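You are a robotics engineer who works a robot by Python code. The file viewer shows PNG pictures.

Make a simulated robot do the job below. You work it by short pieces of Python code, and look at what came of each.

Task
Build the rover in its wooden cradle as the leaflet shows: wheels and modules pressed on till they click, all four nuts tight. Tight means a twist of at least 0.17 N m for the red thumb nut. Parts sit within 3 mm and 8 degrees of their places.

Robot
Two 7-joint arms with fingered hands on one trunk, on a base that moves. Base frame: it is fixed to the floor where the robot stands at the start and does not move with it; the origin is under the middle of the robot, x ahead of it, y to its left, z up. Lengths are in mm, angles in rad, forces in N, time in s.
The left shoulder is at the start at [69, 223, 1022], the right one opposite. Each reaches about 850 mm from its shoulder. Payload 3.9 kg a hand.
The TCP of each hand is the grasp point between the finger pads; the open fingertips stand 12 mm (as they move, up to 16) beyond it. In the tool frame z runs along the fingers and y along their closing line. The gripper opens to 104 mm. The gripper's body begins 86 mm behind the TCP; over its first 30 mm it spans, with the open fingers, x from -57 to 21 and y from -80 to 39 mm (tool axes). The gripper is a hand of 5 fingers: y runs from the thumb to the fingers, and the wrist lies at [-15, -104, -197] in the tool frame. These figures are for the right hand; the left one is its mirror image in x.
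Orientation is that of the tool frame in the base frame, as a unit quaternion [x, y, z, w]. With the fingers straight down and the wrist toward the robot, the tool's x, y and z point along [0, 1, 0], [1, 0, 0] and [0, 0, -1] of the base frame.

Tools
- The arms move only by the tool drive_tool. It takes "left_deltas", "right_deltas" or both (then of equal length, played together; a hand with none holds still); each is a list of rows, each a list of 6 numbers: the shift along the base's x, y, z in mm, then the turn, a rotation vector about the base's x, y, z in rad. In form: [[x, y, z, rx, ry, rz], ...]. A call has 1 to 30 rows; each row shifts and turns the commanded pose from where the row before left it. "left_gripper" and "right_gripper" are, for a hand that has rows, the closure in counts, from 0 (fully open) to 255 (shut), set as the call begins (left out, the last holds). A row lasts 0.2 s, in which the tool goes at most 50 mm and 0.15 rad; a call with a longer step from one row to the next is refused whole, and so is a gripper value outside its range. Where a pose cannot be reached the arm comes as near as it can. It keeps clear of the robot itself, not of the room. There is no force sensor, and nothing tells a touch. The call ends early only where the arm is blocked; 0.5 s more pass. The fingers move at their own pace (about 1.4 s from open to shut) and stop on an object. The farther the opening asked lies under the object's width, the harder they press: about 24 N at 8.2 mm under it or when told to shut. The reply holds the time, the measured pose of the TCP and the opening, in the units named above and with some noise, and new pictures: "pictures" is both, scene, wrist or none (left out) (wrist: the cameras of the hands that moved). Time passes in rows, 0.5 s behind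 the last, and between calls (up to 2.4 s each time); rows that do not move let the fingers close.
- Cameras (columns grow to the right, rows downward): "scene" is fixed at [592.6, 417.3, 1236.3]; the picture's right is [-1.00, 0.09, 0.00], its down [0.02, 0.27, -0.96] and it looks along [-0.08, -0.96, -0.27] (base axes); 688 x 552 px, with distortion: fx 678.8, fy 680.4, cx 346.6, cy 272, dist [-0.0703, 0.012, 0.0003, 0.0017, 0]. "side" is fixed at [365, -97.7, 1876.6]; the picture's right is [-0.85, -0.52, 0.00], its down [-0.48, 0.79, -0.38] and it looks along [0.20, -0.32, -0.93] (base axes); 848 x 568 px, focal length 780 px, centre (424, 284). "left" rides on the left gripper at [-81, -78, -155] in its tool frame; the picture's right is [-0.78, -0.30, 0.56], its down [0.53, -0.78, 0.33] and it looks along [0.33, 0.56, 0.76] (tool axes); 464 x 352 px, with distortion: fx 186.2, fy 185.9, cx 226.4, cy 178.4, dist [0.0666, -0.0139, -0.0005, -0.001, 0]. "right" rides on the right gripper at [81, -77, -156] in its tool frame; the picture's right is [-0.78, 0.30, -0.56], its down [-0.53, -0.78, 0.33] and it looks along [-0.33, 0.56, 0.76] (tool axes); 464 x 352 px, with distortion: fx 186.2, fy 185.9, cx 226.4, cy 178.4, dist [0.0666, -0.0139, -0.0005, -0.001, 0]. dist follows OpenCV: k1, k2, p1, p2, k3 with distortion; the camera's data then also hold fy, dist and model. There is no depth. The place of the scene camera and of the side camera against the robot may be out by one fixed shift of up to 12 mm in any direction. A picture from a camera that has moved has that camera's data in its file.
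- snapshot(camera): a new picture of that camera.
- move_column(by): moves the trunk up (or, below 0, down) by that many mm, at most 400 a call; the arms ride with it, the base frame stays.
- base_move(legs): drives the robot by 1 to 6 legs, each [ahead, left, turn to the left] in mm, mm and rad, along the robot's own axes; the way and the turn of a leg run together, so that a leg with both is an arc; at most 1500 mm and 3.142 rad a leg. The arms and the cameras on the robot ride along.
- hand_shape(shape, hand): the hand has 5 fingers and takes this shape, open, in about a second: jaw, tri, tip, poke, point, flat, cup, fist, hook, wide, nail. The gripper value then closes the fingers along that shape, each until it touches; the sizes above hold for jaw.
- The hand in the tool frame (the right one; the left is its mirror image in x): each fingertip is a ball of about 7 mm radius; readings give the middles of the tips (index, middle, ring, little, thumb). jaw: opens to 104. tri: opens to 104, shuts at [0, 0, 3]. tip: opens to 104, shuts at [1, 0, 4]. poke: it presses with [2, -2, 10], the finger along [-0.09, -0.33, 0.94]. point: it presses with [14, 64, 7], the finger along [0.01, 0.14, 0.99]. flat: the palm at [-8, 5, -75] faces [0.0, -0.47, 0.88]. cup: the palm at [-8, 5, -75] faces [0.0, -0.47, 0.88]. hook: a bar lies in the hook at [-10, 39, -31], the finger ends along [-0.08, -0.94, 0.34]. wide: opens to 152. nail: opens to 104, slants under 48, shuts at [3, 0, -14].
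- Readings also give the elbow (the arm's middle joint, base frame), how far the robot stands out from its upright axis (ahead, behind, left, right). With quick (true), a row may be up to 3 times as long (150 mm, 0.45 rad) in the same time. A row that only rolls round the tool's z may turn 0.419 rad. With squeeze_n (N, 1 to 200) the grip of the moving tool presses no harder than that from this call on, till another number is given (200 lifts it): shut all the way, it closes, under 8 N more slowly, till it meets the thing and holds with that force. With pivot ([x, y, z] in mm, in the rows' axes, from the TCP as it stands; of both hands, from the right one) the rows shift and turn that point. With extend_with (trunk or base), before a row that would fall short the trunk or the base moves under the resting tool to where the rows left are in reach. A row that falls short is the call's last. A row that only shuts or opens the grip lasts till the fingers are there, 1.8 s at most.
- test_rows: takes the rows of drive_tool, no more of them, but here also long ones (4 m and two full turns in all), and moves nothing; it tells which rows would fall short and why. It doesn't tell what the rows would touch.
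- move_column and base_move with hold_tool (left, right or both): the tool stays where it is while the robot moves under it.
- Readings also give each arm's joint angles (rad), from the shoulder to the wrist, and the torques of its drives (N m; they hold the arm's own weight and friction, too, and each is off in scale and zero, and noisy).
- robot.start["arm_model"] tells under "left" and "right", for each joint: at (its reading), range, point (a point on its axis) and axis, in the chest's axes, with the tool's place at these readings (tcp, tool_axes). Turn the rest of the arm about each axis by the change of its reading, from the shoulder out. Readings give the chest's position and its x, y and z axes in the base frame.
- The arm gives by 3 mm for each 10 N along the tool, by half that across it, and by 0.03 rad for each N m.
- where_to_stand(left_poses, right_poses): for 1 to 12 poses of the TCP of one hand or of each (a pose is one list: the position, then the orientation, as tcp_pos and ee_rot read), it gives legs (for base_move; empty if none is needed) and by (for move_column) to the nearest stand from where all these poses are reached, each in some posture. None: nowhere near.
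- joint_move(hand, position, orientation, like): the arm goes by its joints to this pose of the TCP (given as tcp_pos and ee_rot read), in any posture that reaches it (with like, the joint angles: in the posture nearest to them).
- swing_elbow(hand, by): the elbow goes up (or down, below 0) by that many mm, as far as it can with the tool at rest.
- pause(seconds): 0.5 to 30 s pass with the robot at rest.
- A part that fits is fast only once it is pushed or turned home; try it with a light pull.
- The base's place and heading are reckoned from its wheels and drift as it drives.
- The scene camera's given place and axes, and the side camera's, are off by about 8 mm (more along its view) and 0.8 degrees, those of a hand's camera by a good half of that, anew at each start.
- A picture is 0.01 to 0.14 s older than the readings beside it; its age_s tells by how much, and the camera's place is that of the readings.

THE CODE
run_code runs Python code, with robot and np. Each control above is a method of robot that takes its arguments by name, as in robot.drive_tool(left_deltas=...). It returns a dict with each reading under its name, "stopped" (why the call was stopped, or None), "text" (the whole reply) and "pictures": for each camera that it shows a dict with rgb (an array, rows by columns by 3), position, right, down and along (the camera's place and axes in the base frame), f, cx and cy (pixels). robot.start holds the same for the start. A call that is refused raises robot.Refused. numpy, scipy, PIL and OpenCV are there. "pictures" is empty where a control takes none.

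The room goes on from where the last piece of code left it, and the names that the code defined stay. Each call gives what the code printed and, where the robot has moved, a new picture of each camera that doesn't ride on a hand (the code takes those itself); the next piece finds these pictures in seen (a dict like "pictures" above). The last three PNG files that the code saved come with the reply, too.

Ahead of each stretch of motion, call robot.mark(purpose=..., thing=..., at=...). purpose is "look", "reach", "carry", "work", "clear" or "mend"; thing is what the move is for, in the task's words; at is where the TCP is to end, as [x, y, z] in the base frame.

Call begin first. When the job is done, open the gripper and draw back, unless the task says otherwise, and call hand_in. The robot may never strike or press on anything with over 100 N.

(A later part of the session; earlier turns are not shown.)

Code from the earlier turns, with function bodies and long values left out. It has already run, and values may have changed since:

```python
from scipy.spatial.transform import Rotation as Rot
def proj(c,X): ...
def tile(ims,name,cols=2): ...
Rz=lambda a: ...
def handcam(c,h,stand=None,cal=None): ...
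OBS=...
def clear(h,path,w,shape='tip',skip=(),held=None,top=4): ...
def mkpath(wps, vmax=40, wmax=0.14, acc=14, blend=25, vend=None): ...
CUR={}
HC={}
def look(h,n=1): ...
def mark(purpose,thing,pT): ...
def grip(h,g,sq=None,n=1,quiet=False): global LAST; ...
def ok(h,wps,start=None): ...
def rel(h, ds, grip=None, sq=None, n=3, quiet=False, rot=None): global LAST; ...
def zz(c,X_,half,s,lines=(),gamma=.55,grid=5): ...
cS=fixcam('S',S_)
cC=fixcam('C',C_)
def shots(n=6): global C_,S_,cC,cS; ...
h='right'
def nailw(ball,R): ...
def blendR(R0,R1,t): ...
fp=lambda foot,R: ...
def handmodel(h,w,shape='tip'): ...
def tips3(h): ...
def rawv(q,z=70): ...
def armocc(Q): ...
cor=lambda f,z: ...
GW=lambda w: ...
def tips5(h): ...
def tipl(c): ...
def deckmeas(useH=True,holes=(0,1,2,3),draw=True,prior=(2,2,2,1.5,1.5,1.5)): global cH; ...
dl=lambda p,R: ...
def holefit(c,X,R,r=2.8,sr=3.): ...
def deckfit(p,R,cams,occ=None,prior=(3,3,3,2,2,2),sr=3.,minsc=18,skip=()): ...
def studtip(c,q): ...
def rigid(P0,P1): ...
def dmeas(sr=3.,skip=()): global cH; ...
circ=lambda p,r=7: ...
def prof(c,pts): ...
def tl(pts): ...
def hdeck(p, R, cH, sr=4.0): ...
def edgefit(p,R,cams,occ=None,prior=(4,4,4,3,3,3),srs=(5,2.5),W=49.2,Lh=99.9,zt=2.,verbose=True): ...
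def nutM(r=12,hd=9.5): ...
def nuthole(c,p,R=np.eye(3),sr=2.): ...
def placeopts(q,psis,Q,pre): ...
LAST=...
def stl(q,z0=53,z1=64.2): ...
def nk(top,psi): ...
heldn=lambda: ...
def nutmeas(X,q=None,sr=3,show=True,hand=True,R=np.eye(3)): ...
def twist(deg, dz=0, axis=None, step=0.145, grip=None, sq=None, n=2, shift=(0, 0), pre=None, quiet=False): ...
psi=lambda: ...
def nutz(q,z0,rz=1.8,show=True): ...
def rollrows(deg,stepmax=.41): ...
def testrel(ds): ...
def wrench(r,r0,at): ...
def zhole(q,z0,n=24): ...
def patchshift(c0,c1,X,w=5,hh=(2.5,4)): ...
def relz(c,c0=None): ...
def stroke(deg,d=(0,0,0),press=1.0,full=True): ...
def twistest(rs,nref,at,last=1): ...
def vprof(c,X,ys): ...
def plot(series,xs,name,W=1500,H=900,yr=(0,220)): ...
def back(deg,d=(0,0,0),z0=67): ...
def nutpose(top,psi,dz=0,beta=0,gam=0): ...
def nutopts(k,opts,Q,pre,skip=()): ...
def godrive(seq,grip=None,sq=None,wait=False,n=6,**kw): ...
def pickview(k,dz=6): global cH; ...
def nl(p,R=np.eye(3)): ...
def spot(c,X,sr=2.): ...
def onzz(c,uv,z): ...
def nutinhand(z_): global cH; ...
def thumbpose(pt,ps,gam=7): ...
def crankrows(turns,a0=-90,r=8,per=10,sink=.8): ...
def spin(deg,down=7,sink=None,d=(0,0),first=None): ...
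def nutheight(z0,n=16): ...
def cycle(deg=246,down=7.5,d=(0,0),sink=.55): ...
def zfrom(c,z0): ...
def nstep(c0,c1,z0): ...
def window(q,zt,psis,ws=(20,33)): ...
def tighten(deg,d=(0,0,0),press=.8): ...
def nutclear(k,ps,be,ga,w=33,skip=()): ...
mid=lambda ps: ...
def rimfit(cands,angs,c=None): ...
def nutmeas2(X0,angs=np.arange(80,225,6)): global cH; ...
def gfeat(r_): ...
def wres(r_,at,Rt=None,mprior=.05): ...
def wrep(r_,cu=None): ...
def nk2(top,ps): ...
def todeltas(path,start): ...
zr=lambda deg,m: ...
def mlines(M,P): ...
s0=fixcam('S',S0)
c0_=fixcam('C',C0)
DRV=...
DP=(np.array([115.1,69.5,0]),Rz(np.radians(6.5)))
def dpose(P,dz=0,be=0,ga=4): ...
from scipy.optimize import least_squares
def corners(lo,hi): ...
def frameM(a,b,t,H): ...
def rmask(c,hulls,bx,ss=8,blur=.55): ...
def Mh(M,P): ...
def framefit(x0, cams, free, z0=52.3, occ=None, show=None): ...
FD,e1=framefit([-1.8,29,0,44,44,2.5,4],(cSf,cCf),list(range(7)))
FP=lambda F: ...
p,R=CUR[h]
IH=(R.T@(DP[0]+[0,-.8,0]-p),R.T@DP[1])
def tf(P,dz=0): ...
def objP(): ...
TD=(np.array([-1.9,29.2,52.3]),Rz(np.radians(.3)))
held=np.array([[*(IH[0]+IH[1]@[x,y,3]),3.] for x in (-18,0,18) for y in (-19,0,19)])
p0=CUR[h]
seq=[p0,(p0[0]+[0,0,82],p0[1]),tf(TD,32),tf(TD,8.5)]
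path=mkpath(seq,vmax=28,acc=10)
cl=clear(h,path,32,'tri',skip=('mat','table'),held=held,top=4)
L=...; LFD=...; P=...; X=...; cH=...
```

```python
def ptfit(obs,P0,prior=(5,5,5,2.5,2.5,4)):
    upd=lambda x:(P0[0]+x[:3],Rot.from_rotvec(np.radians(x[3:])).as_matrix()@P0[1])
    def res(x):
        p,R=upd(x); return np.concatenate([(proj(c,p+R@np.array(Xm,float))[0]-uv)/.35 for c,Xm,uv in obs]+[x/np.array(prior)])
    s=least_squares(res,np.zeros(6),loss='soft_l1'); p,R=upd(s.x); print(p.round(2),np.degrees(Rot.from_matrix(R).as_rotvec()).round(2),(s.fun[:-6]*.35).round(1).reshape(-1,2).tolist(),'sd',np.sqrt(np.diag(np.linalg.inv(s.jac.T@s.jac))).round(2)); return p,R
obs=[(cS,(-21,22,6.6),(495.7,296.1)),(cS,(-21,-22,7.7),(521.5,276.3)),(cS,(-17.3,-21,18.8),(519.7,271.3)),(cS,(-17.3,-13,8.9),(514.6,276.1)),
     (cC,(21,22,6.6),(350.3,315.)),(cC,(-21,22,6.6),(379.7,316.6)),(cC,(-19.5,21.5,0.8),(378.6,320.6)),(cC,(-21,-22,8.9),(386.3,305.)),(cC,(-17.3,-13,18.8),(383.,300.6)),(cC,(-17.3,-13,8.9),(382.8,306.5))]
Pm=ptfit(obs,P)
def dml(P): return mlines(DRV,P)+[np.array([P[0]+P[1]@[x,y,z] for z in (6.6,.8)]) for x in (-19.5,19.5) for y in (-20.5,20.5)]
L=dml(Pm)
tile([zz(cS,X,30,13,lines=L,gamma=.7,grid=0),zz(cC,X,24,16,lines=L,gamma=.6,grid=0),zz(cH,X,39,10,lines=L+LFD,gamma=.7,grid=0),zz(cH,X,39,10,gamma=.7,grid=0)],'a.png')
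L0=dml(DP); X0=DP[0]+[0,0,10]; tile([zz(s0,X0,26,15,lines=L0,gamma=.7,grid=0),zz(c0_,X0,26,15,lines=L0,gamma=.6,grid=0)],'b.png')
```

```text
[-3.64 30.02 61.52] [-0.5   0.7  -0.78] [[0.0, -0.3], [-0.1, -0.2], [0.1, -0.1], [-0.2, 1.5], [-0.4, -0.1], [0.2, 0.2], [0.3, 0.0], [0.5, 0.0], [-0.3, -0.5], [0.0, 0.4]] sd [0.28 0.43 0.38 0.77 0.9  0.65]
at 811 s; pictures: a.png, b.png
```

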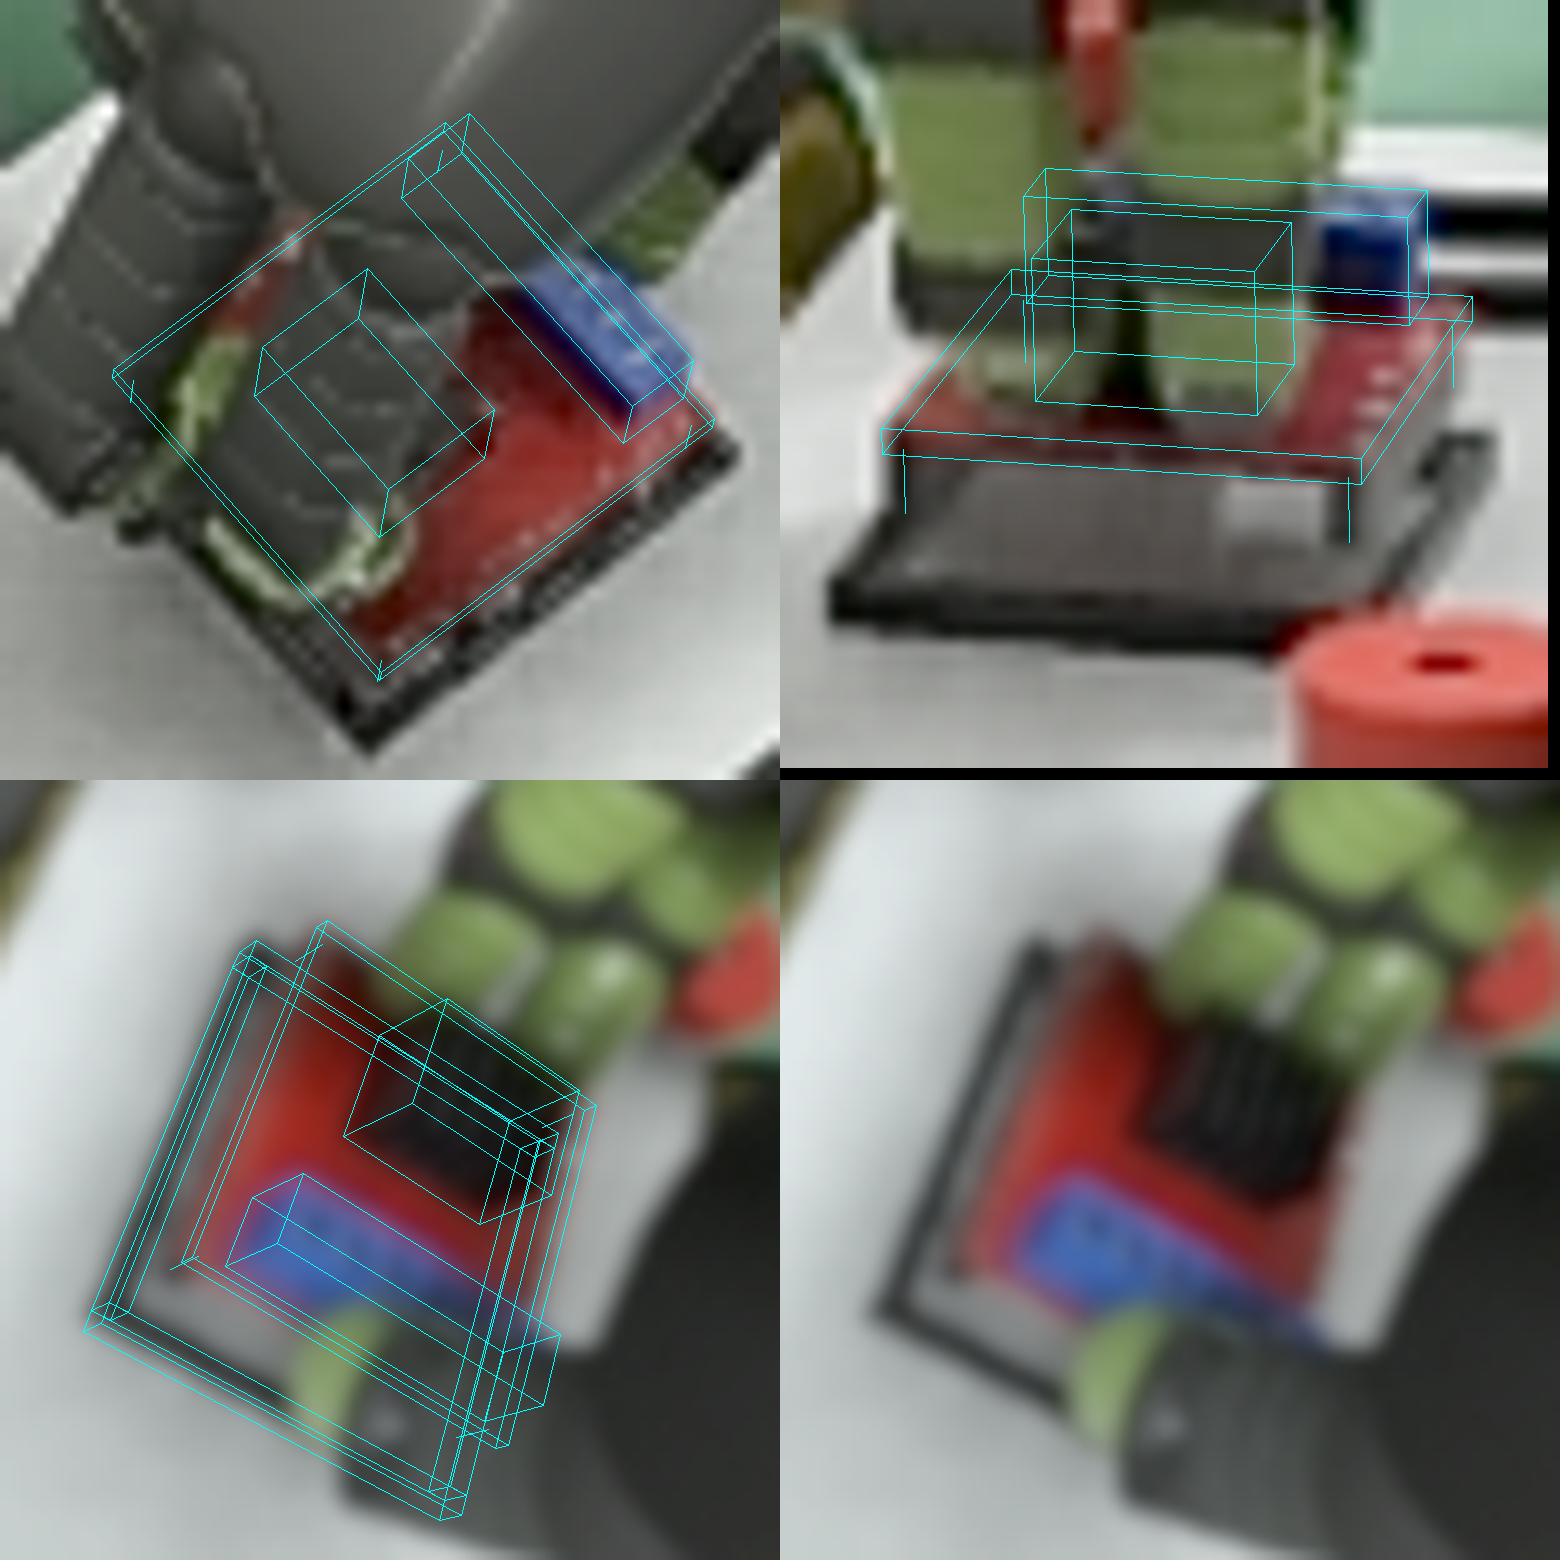

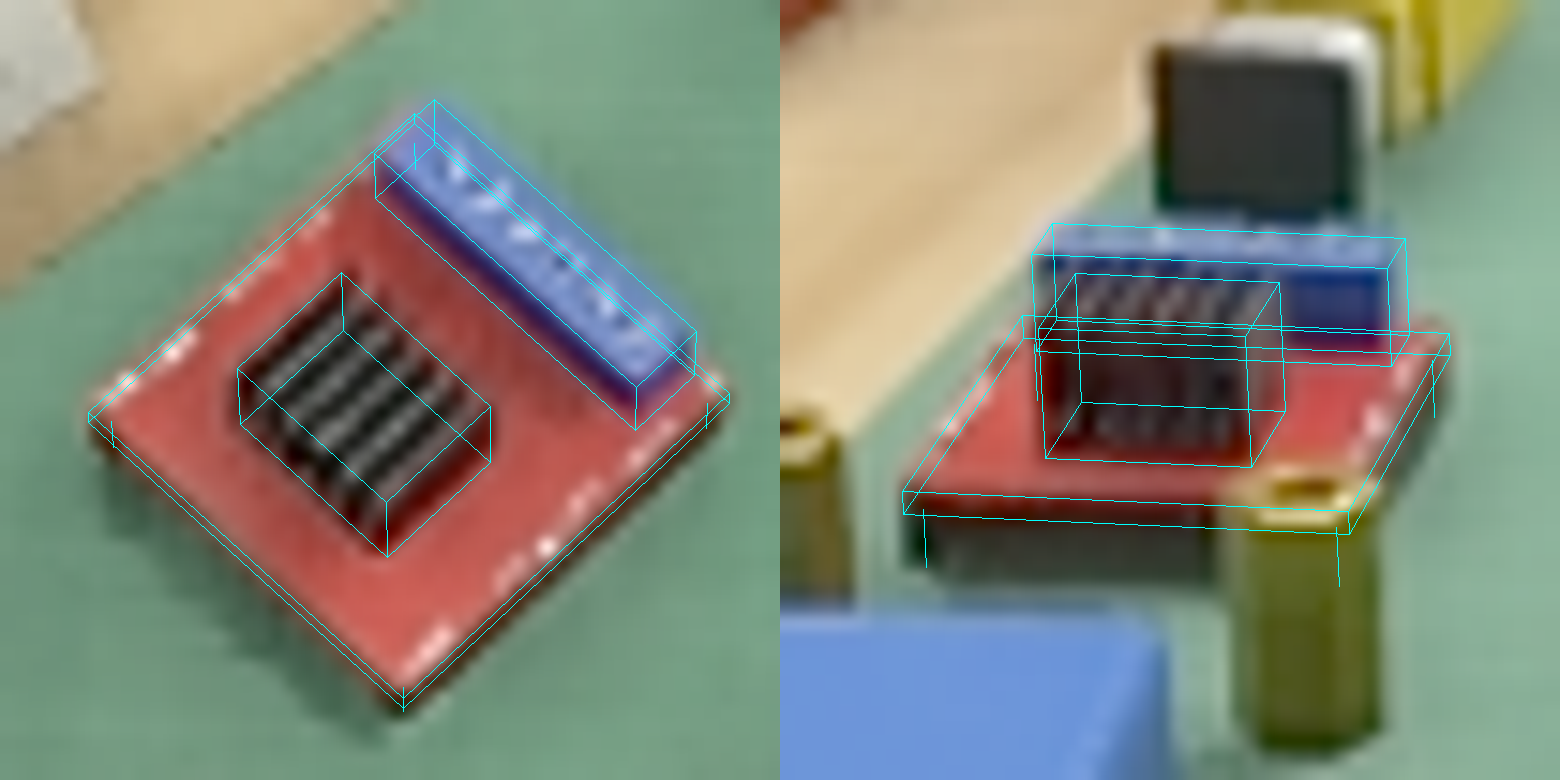

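```python
cS1,cC1=cS,cC
r=rel(h,[(1.6,-.75,-4.3,.3,-.4,.8)],n=8)
shots(24); cH=handcam(HC[h],h)
P1=(Pm[0]+[1.6,-.75,-4.3],Rot.from_rotvec(np.radians([.3,-.4,.8])).as_matrix()@Pm[1])
zz(cS,X+[-6,0,0],26,28,gamma=.65,grid=5).save('a.png'); zz(cC,X+[0,0,-2],24,30,gamma=.55,grid=5).save('b.png')
L=dml(P1); tile([zz(cS,X,30,13,lines=L,gamma=.7,grid=0),zz(cC,X,24,16,lines=L,gamma=.6,grid=0),zz(cH,X,39,10,lines=L+LFD,gamma=.7,grid=0),zz(cH,X,39,10,gamma=.7,grid=0)],'c.png')
```

```text
right t 811.4 at [-1.1 26.  76.9] err [-0.43  0.72 -0.83] [ 0.28 -0.    0.39] w 31.3 idx [ 8.8 21.4  3.8] th [  0.5 -22.6   3.3] q [ 1.54  0.54 -1.4   1.74  1.77 -1.03 -0.45]
at 811 s; pictures: scene, side, a.png, b.png, c.png
```

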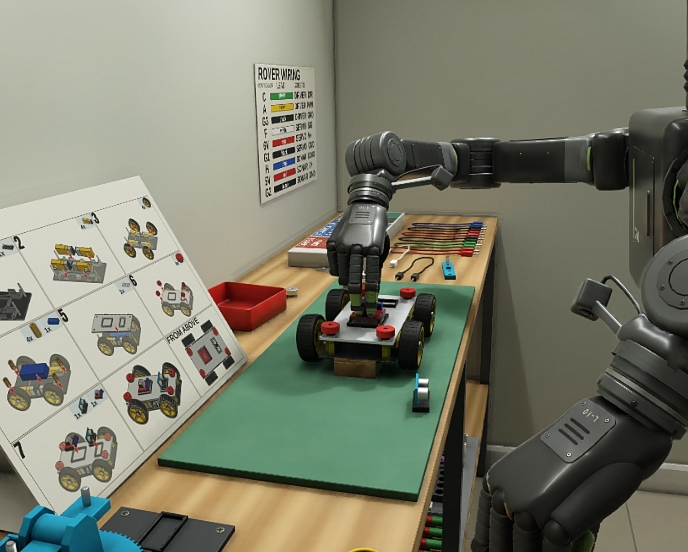

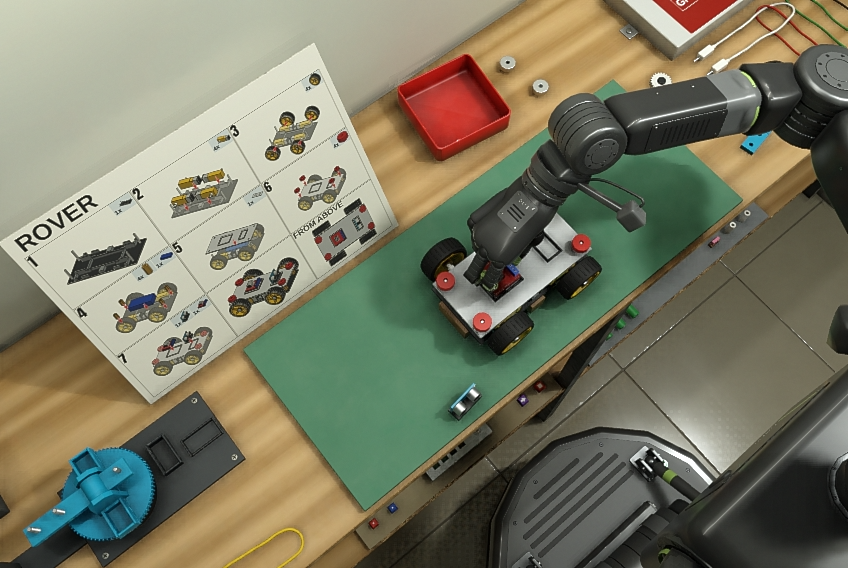

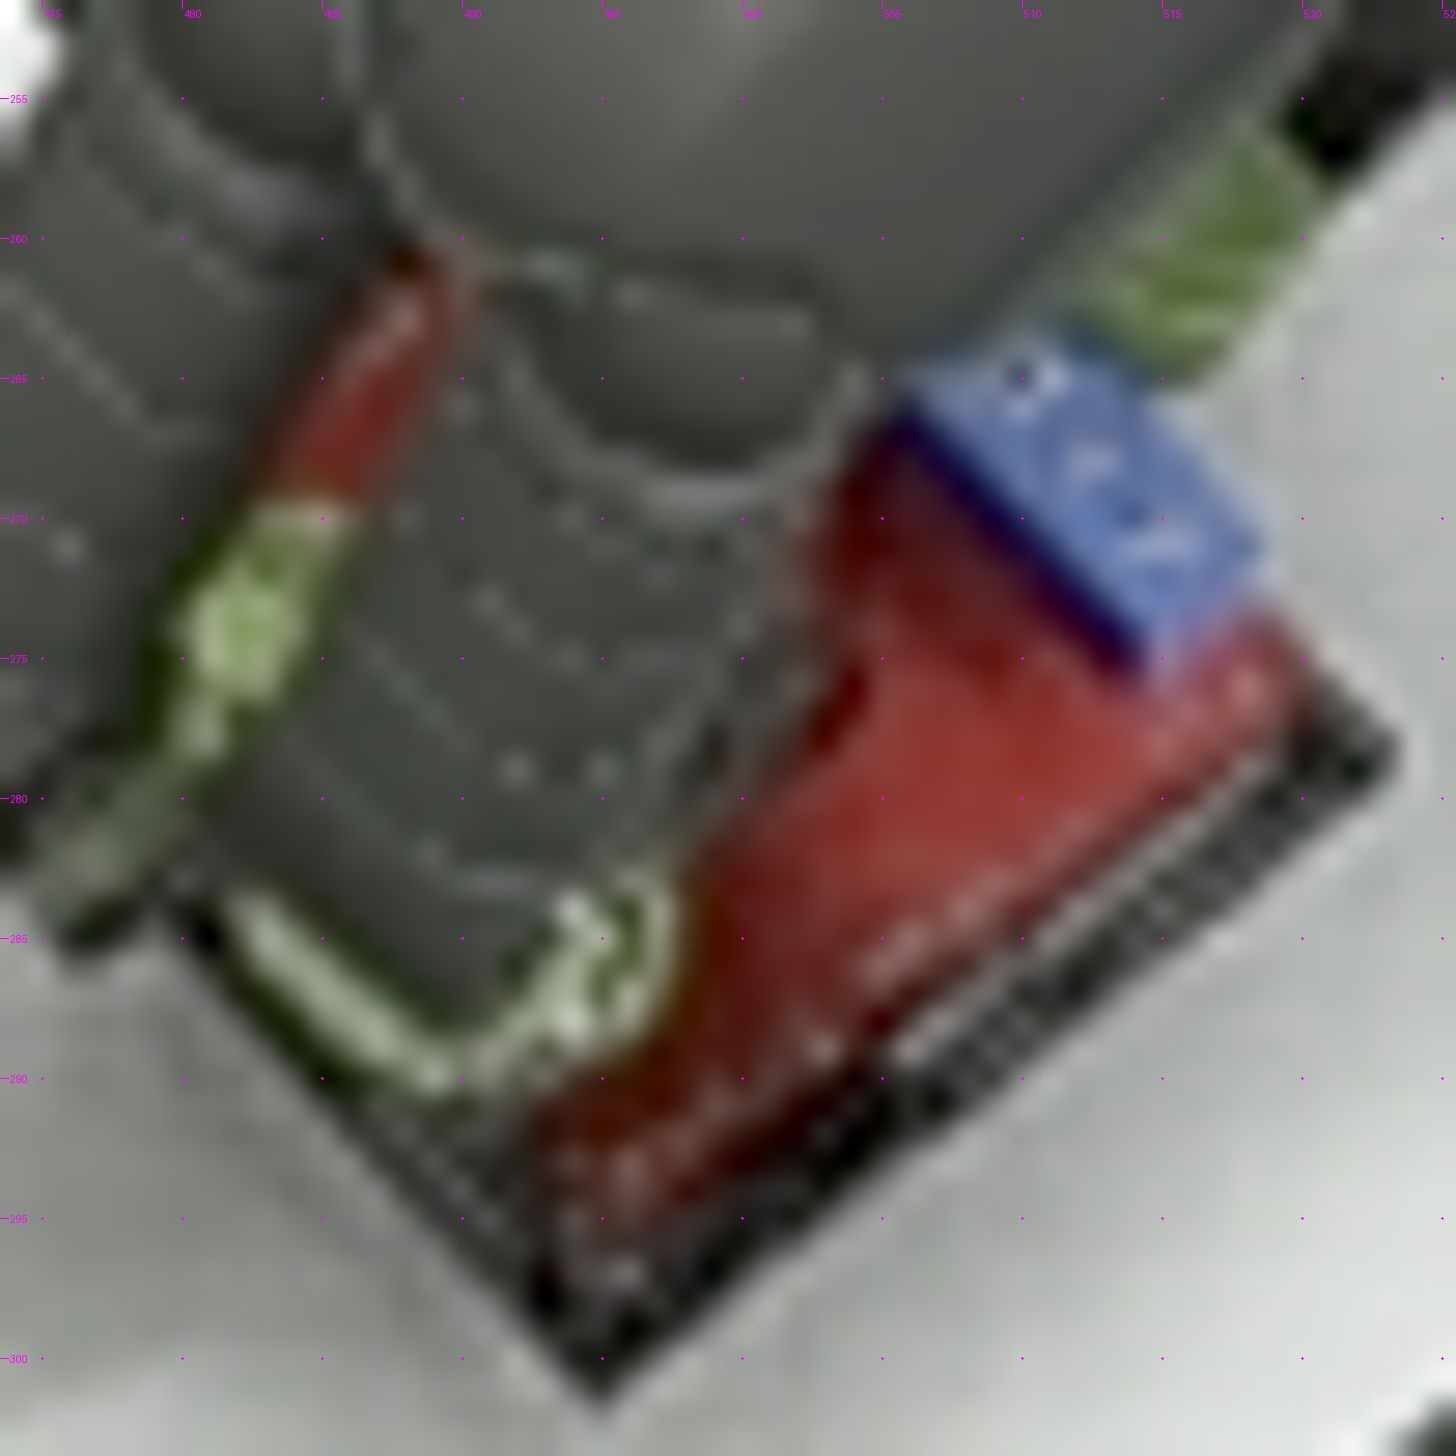

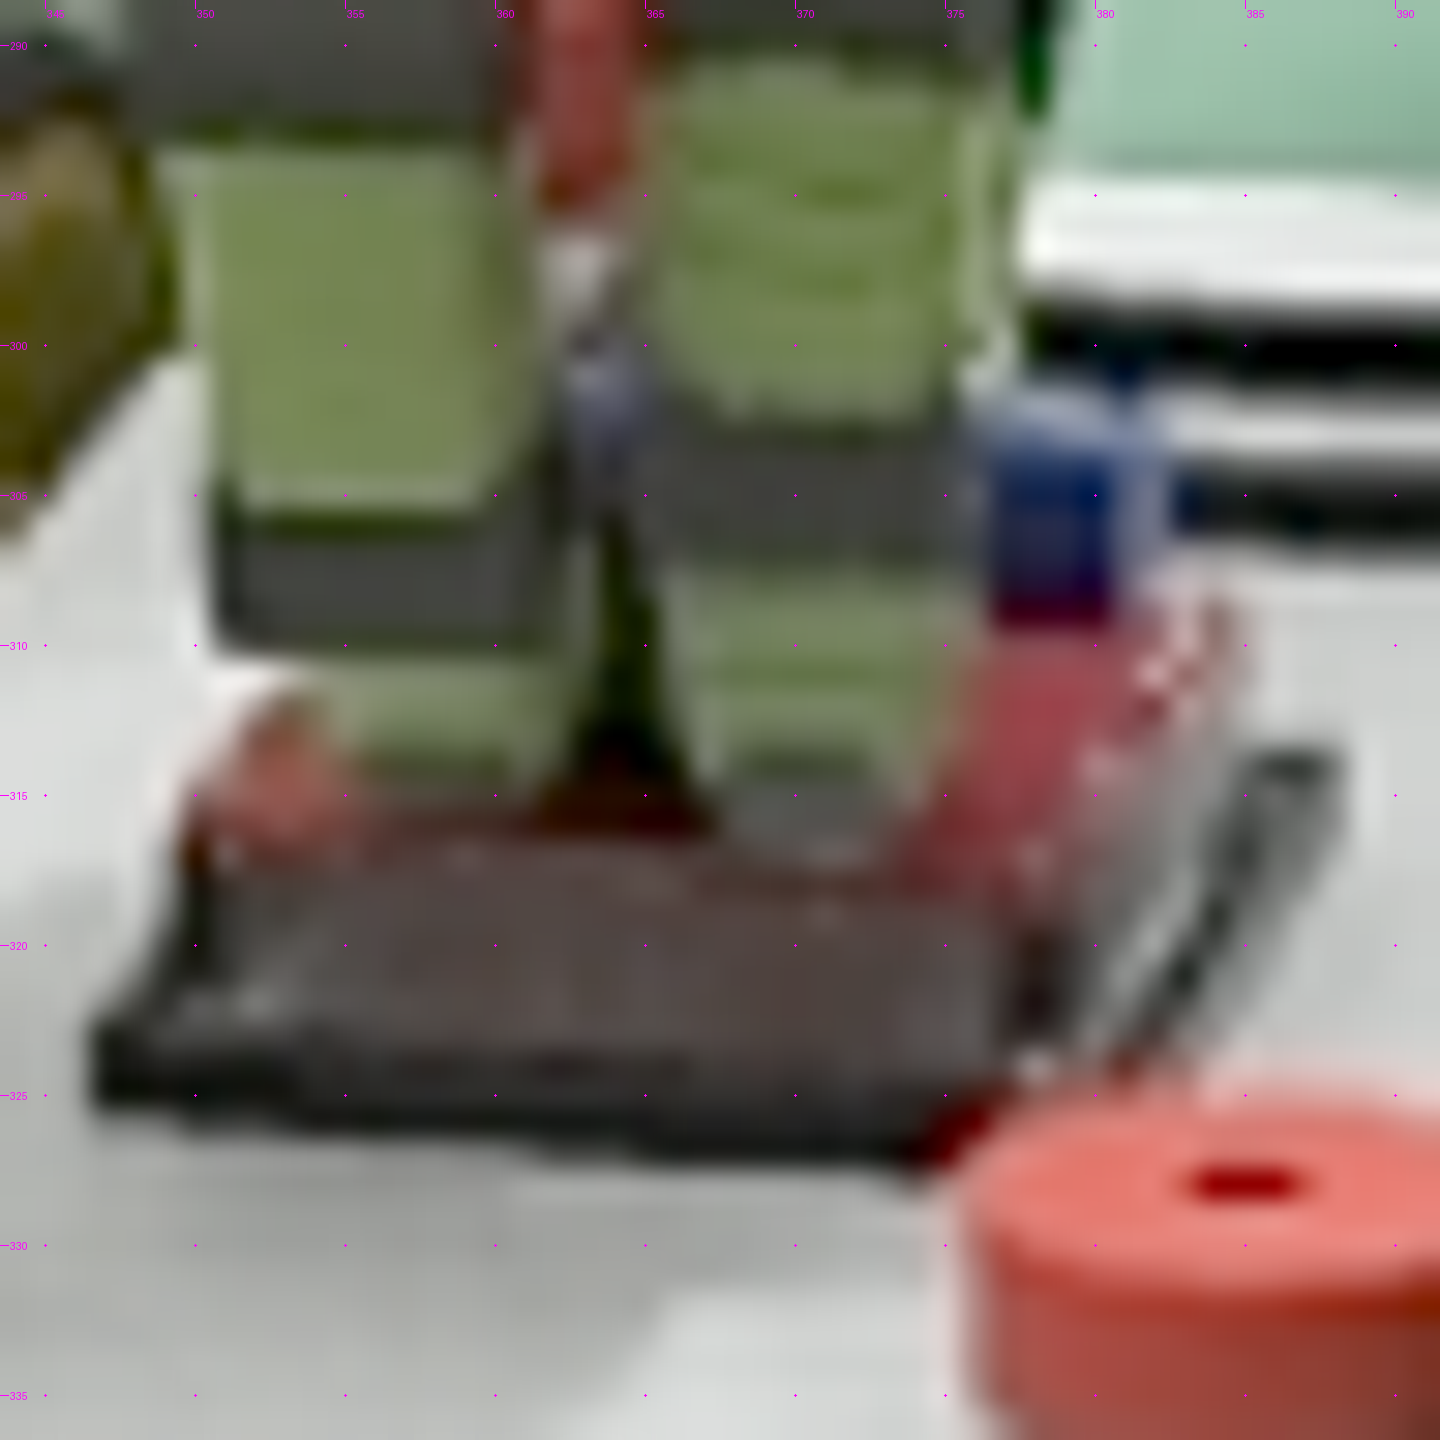

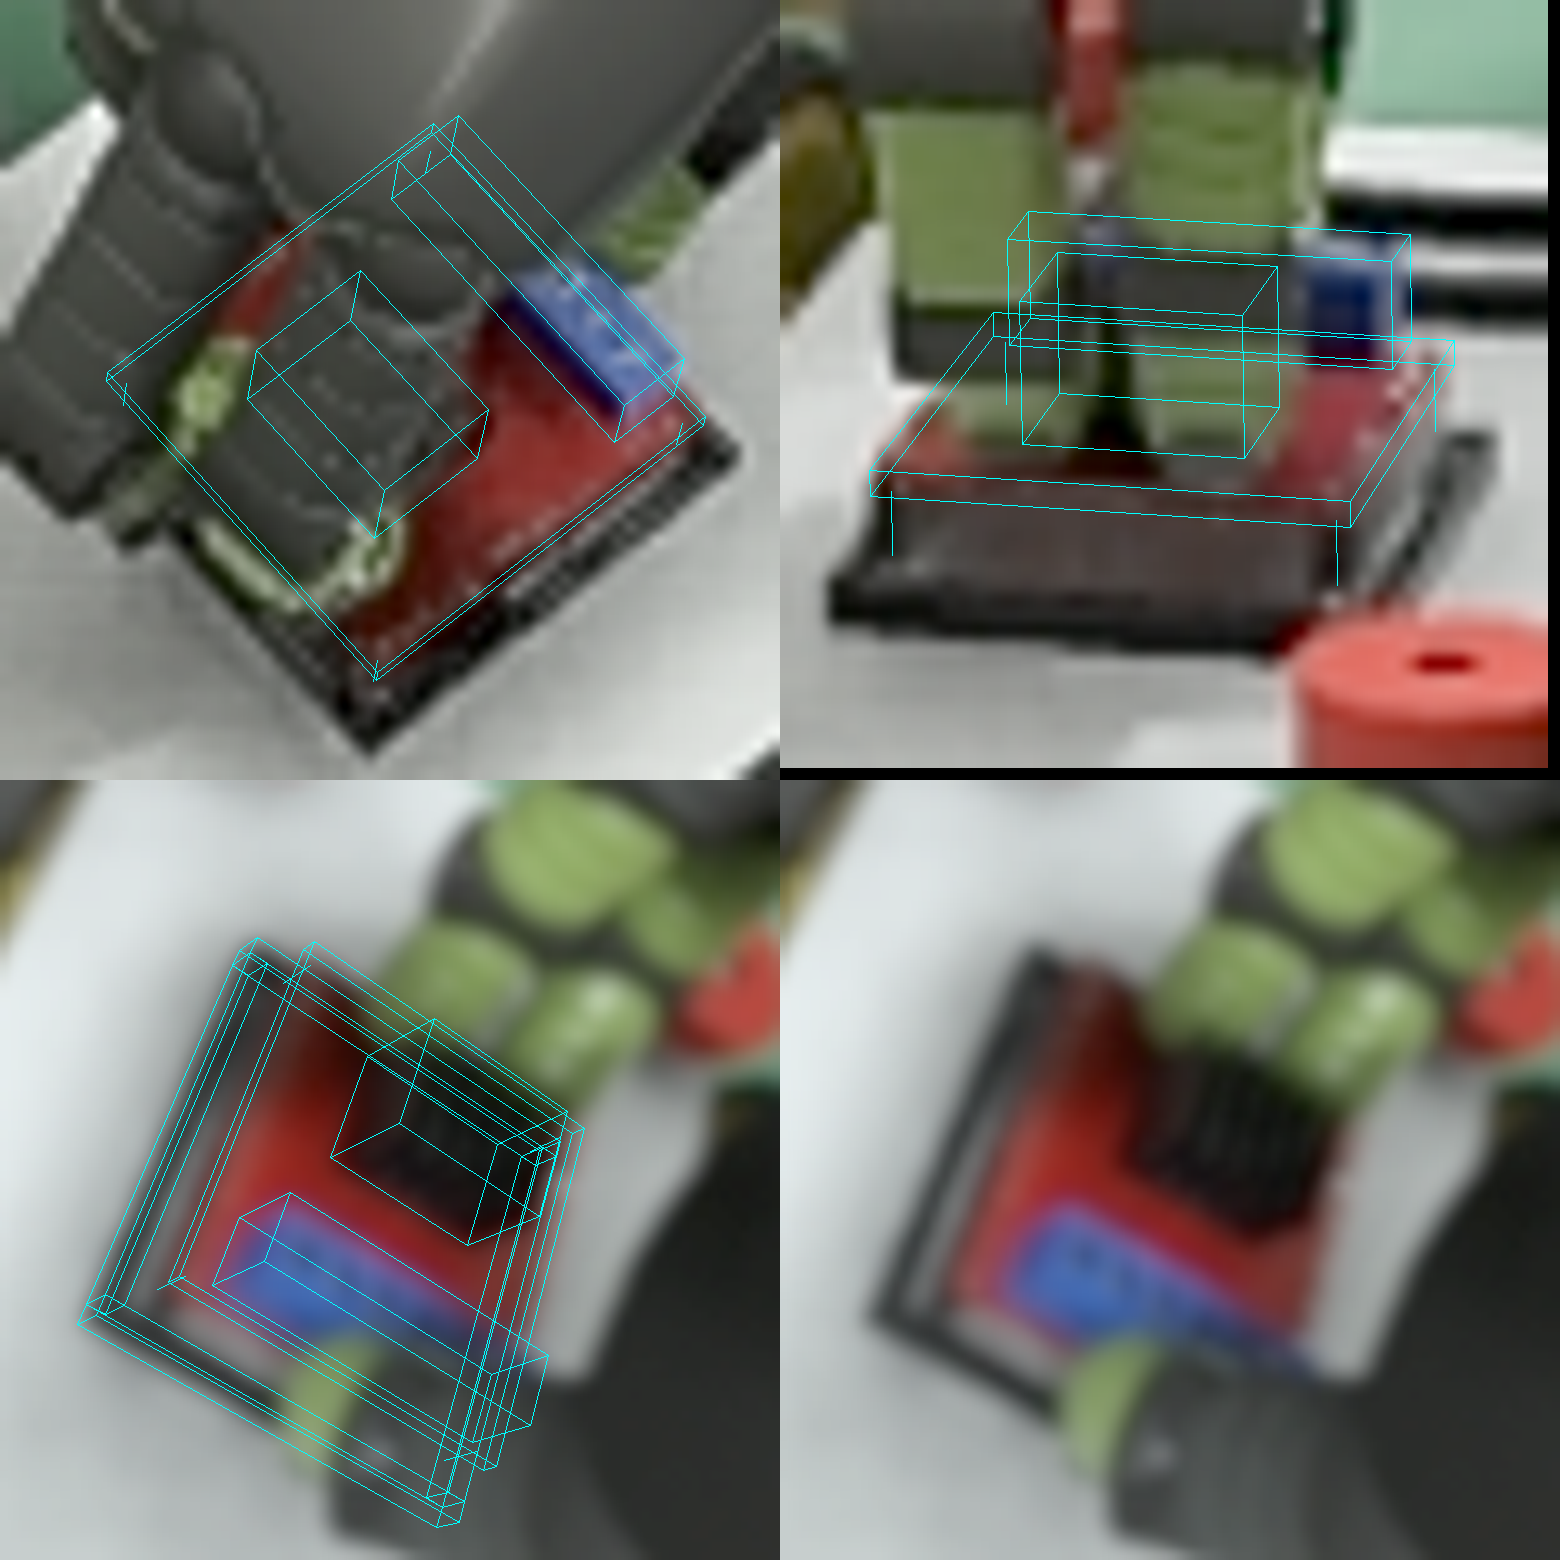

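```python
r=rel(h,[(-.2,.3,-1.4),(0,0,-1.6),(0,0,-1.6)],n=8); wrep(LAST); print(LAST['right_fingertips'])
shots(24); cH=handcam(HC[h],h)
PS=(np.array([-1.9,29.2,51.4]),Rz(np.radians(.3)))
L=dml(PS); tile([zz(cS,X,30,13,lines=L,gamma=.7,grid=0),zz(cC,X,24,16,lines=L,gamma=.6,grid=0),zz(cH,X,39,10,gamma=.7,grid=0),zz(cC,X,24,16,gamma=.5,grid=0)],'a.png')
```

```text
right t 812.3 at [-2.4 25.3 76.7] err [-1.49 -0.27  3.64] [ 0.25 -0.01  0.3 ] w 30.6 idx [ 8.8 21.4  3.8] th [  0.5 -22.6   3.3] q [ 1.53  0.54 -1.4   1.74  1.77 -1.03 -0.45]
   model: Ftool [-0.7 -1.3  2.9] twist -0.043 chi2 2.8
[[8.8, 21.4, 3.8], [-8.7, 21.8, 4.1], [-25.3, -3.8, -65.4], [-37.5, -4.3, -70.2], [0.5, -22.6, 3.3]]
at 812 s; pictures: scene, side, a.png
```

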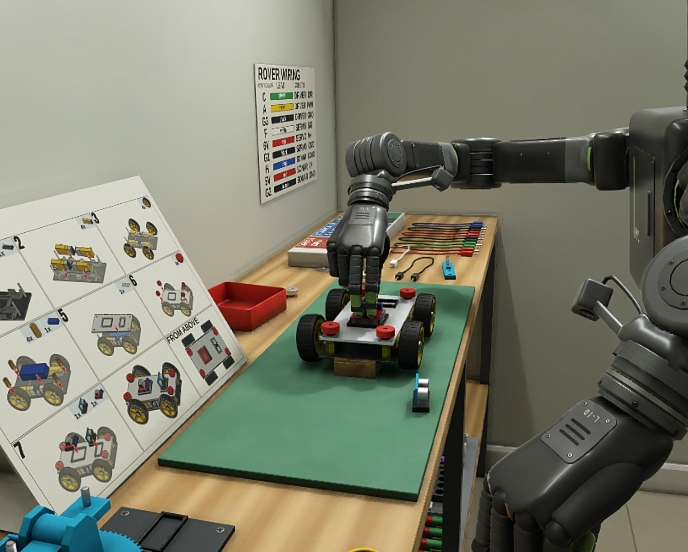

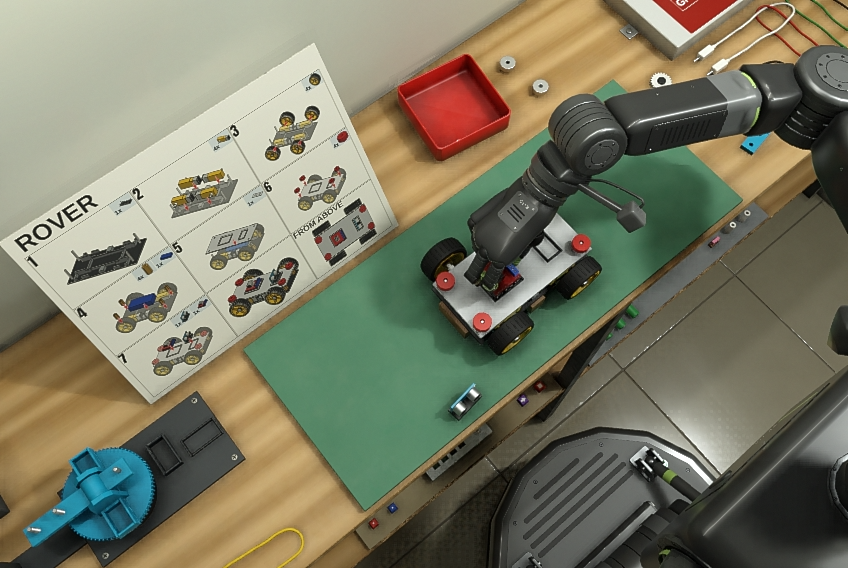

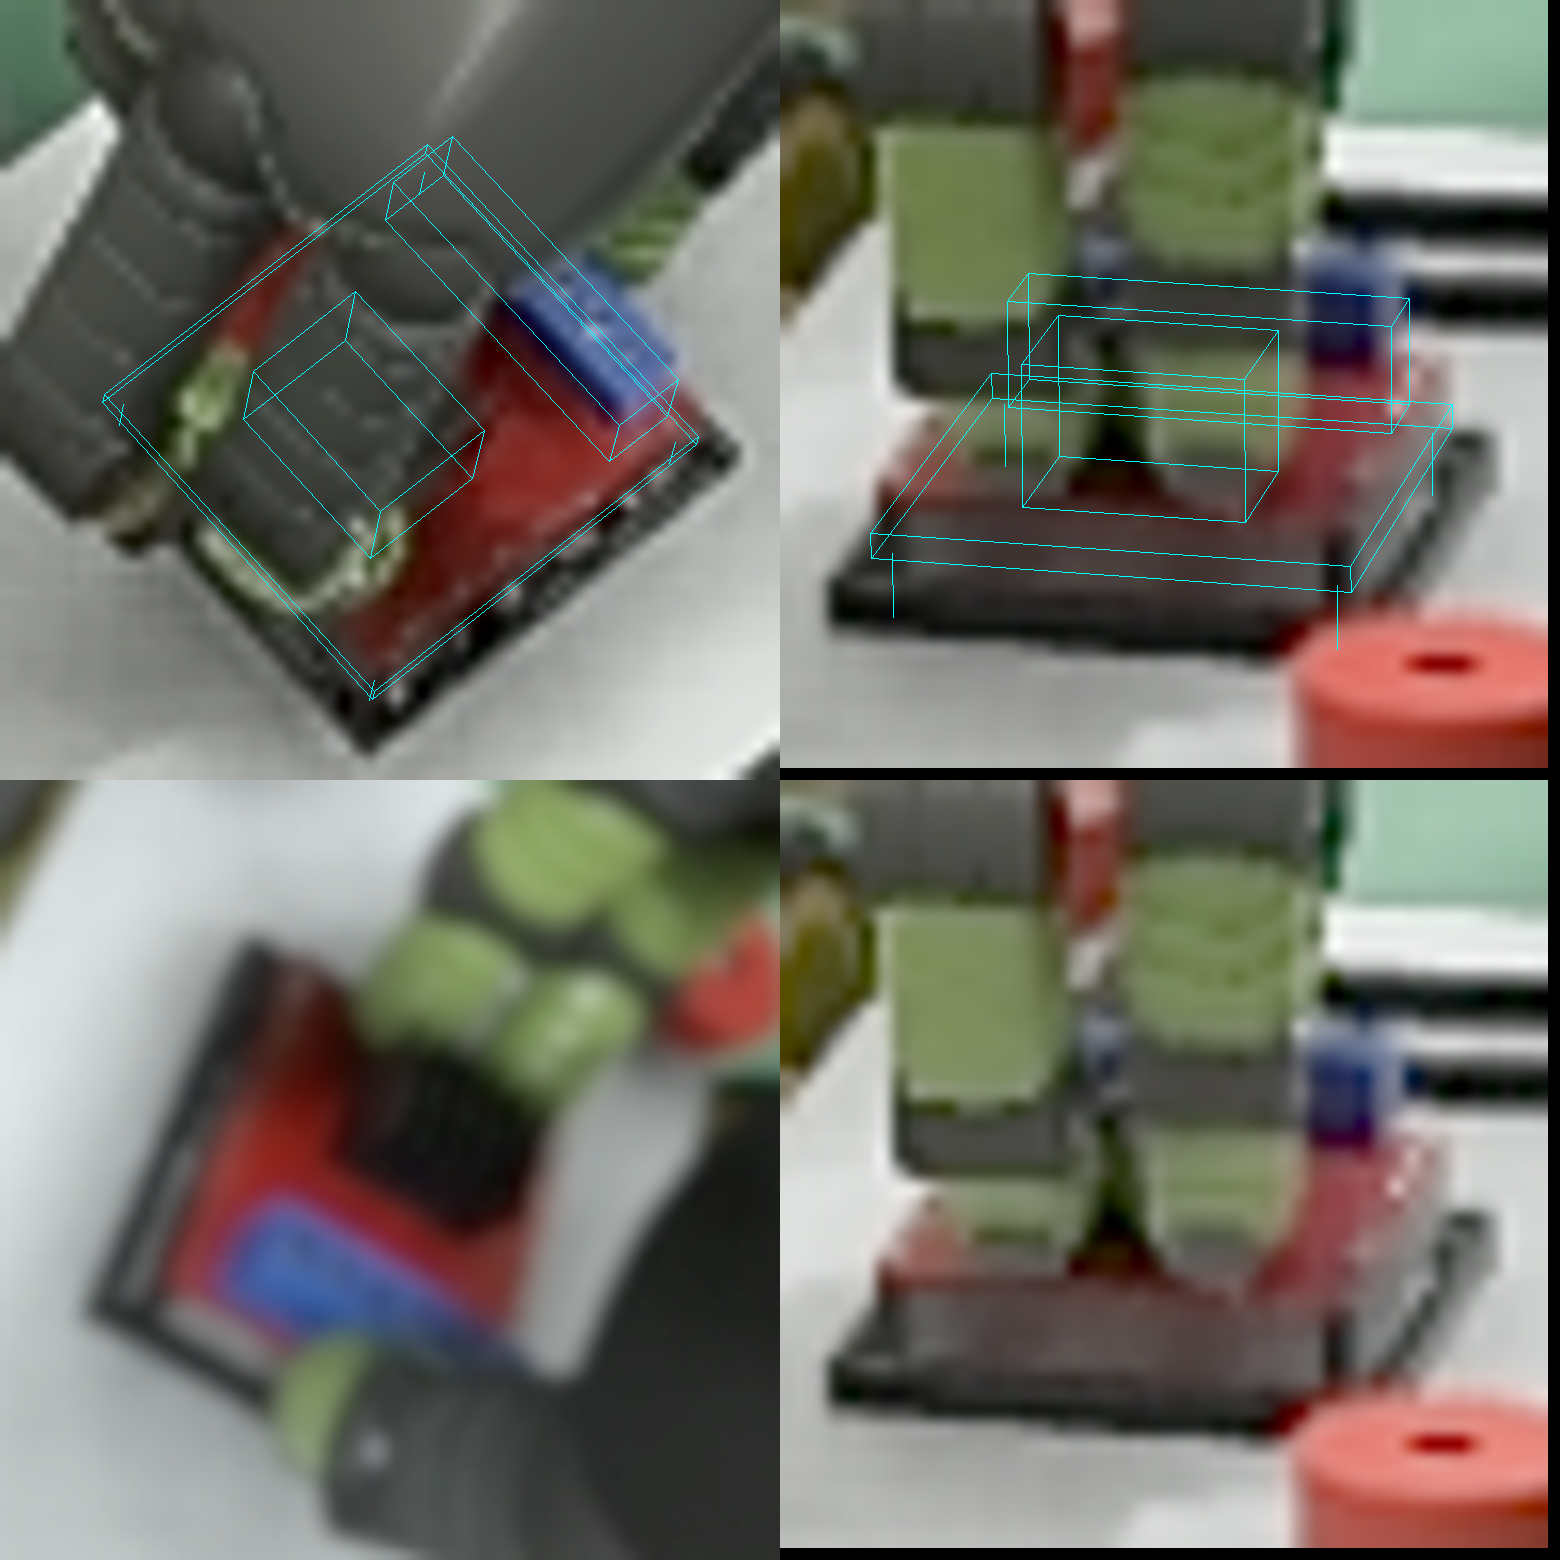

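```python
look(h,32); cH=handcam(HC[h],h); cS2,cC2=cS,cC
FMd=frameM(*FD[3:7]); LFD=mlines(FMd,FP(FD))
P2=(np.array([-2.,29.3,56.]),Rz(np.radians(0.)))
zz(cH,X+[-8,-3,-6],29,25,gamma=.6,grid=5).save('a.png')
zz(cS,X+[-6,0,0],26,28,gamma=.5,grid=5).save('b.png'); zz(cC,X+[0,0,-2],24,30,gamma=.45,grid=5).save('c.png')
```

```text
at 812 s; pictures: a.png, b.png, c.png
```

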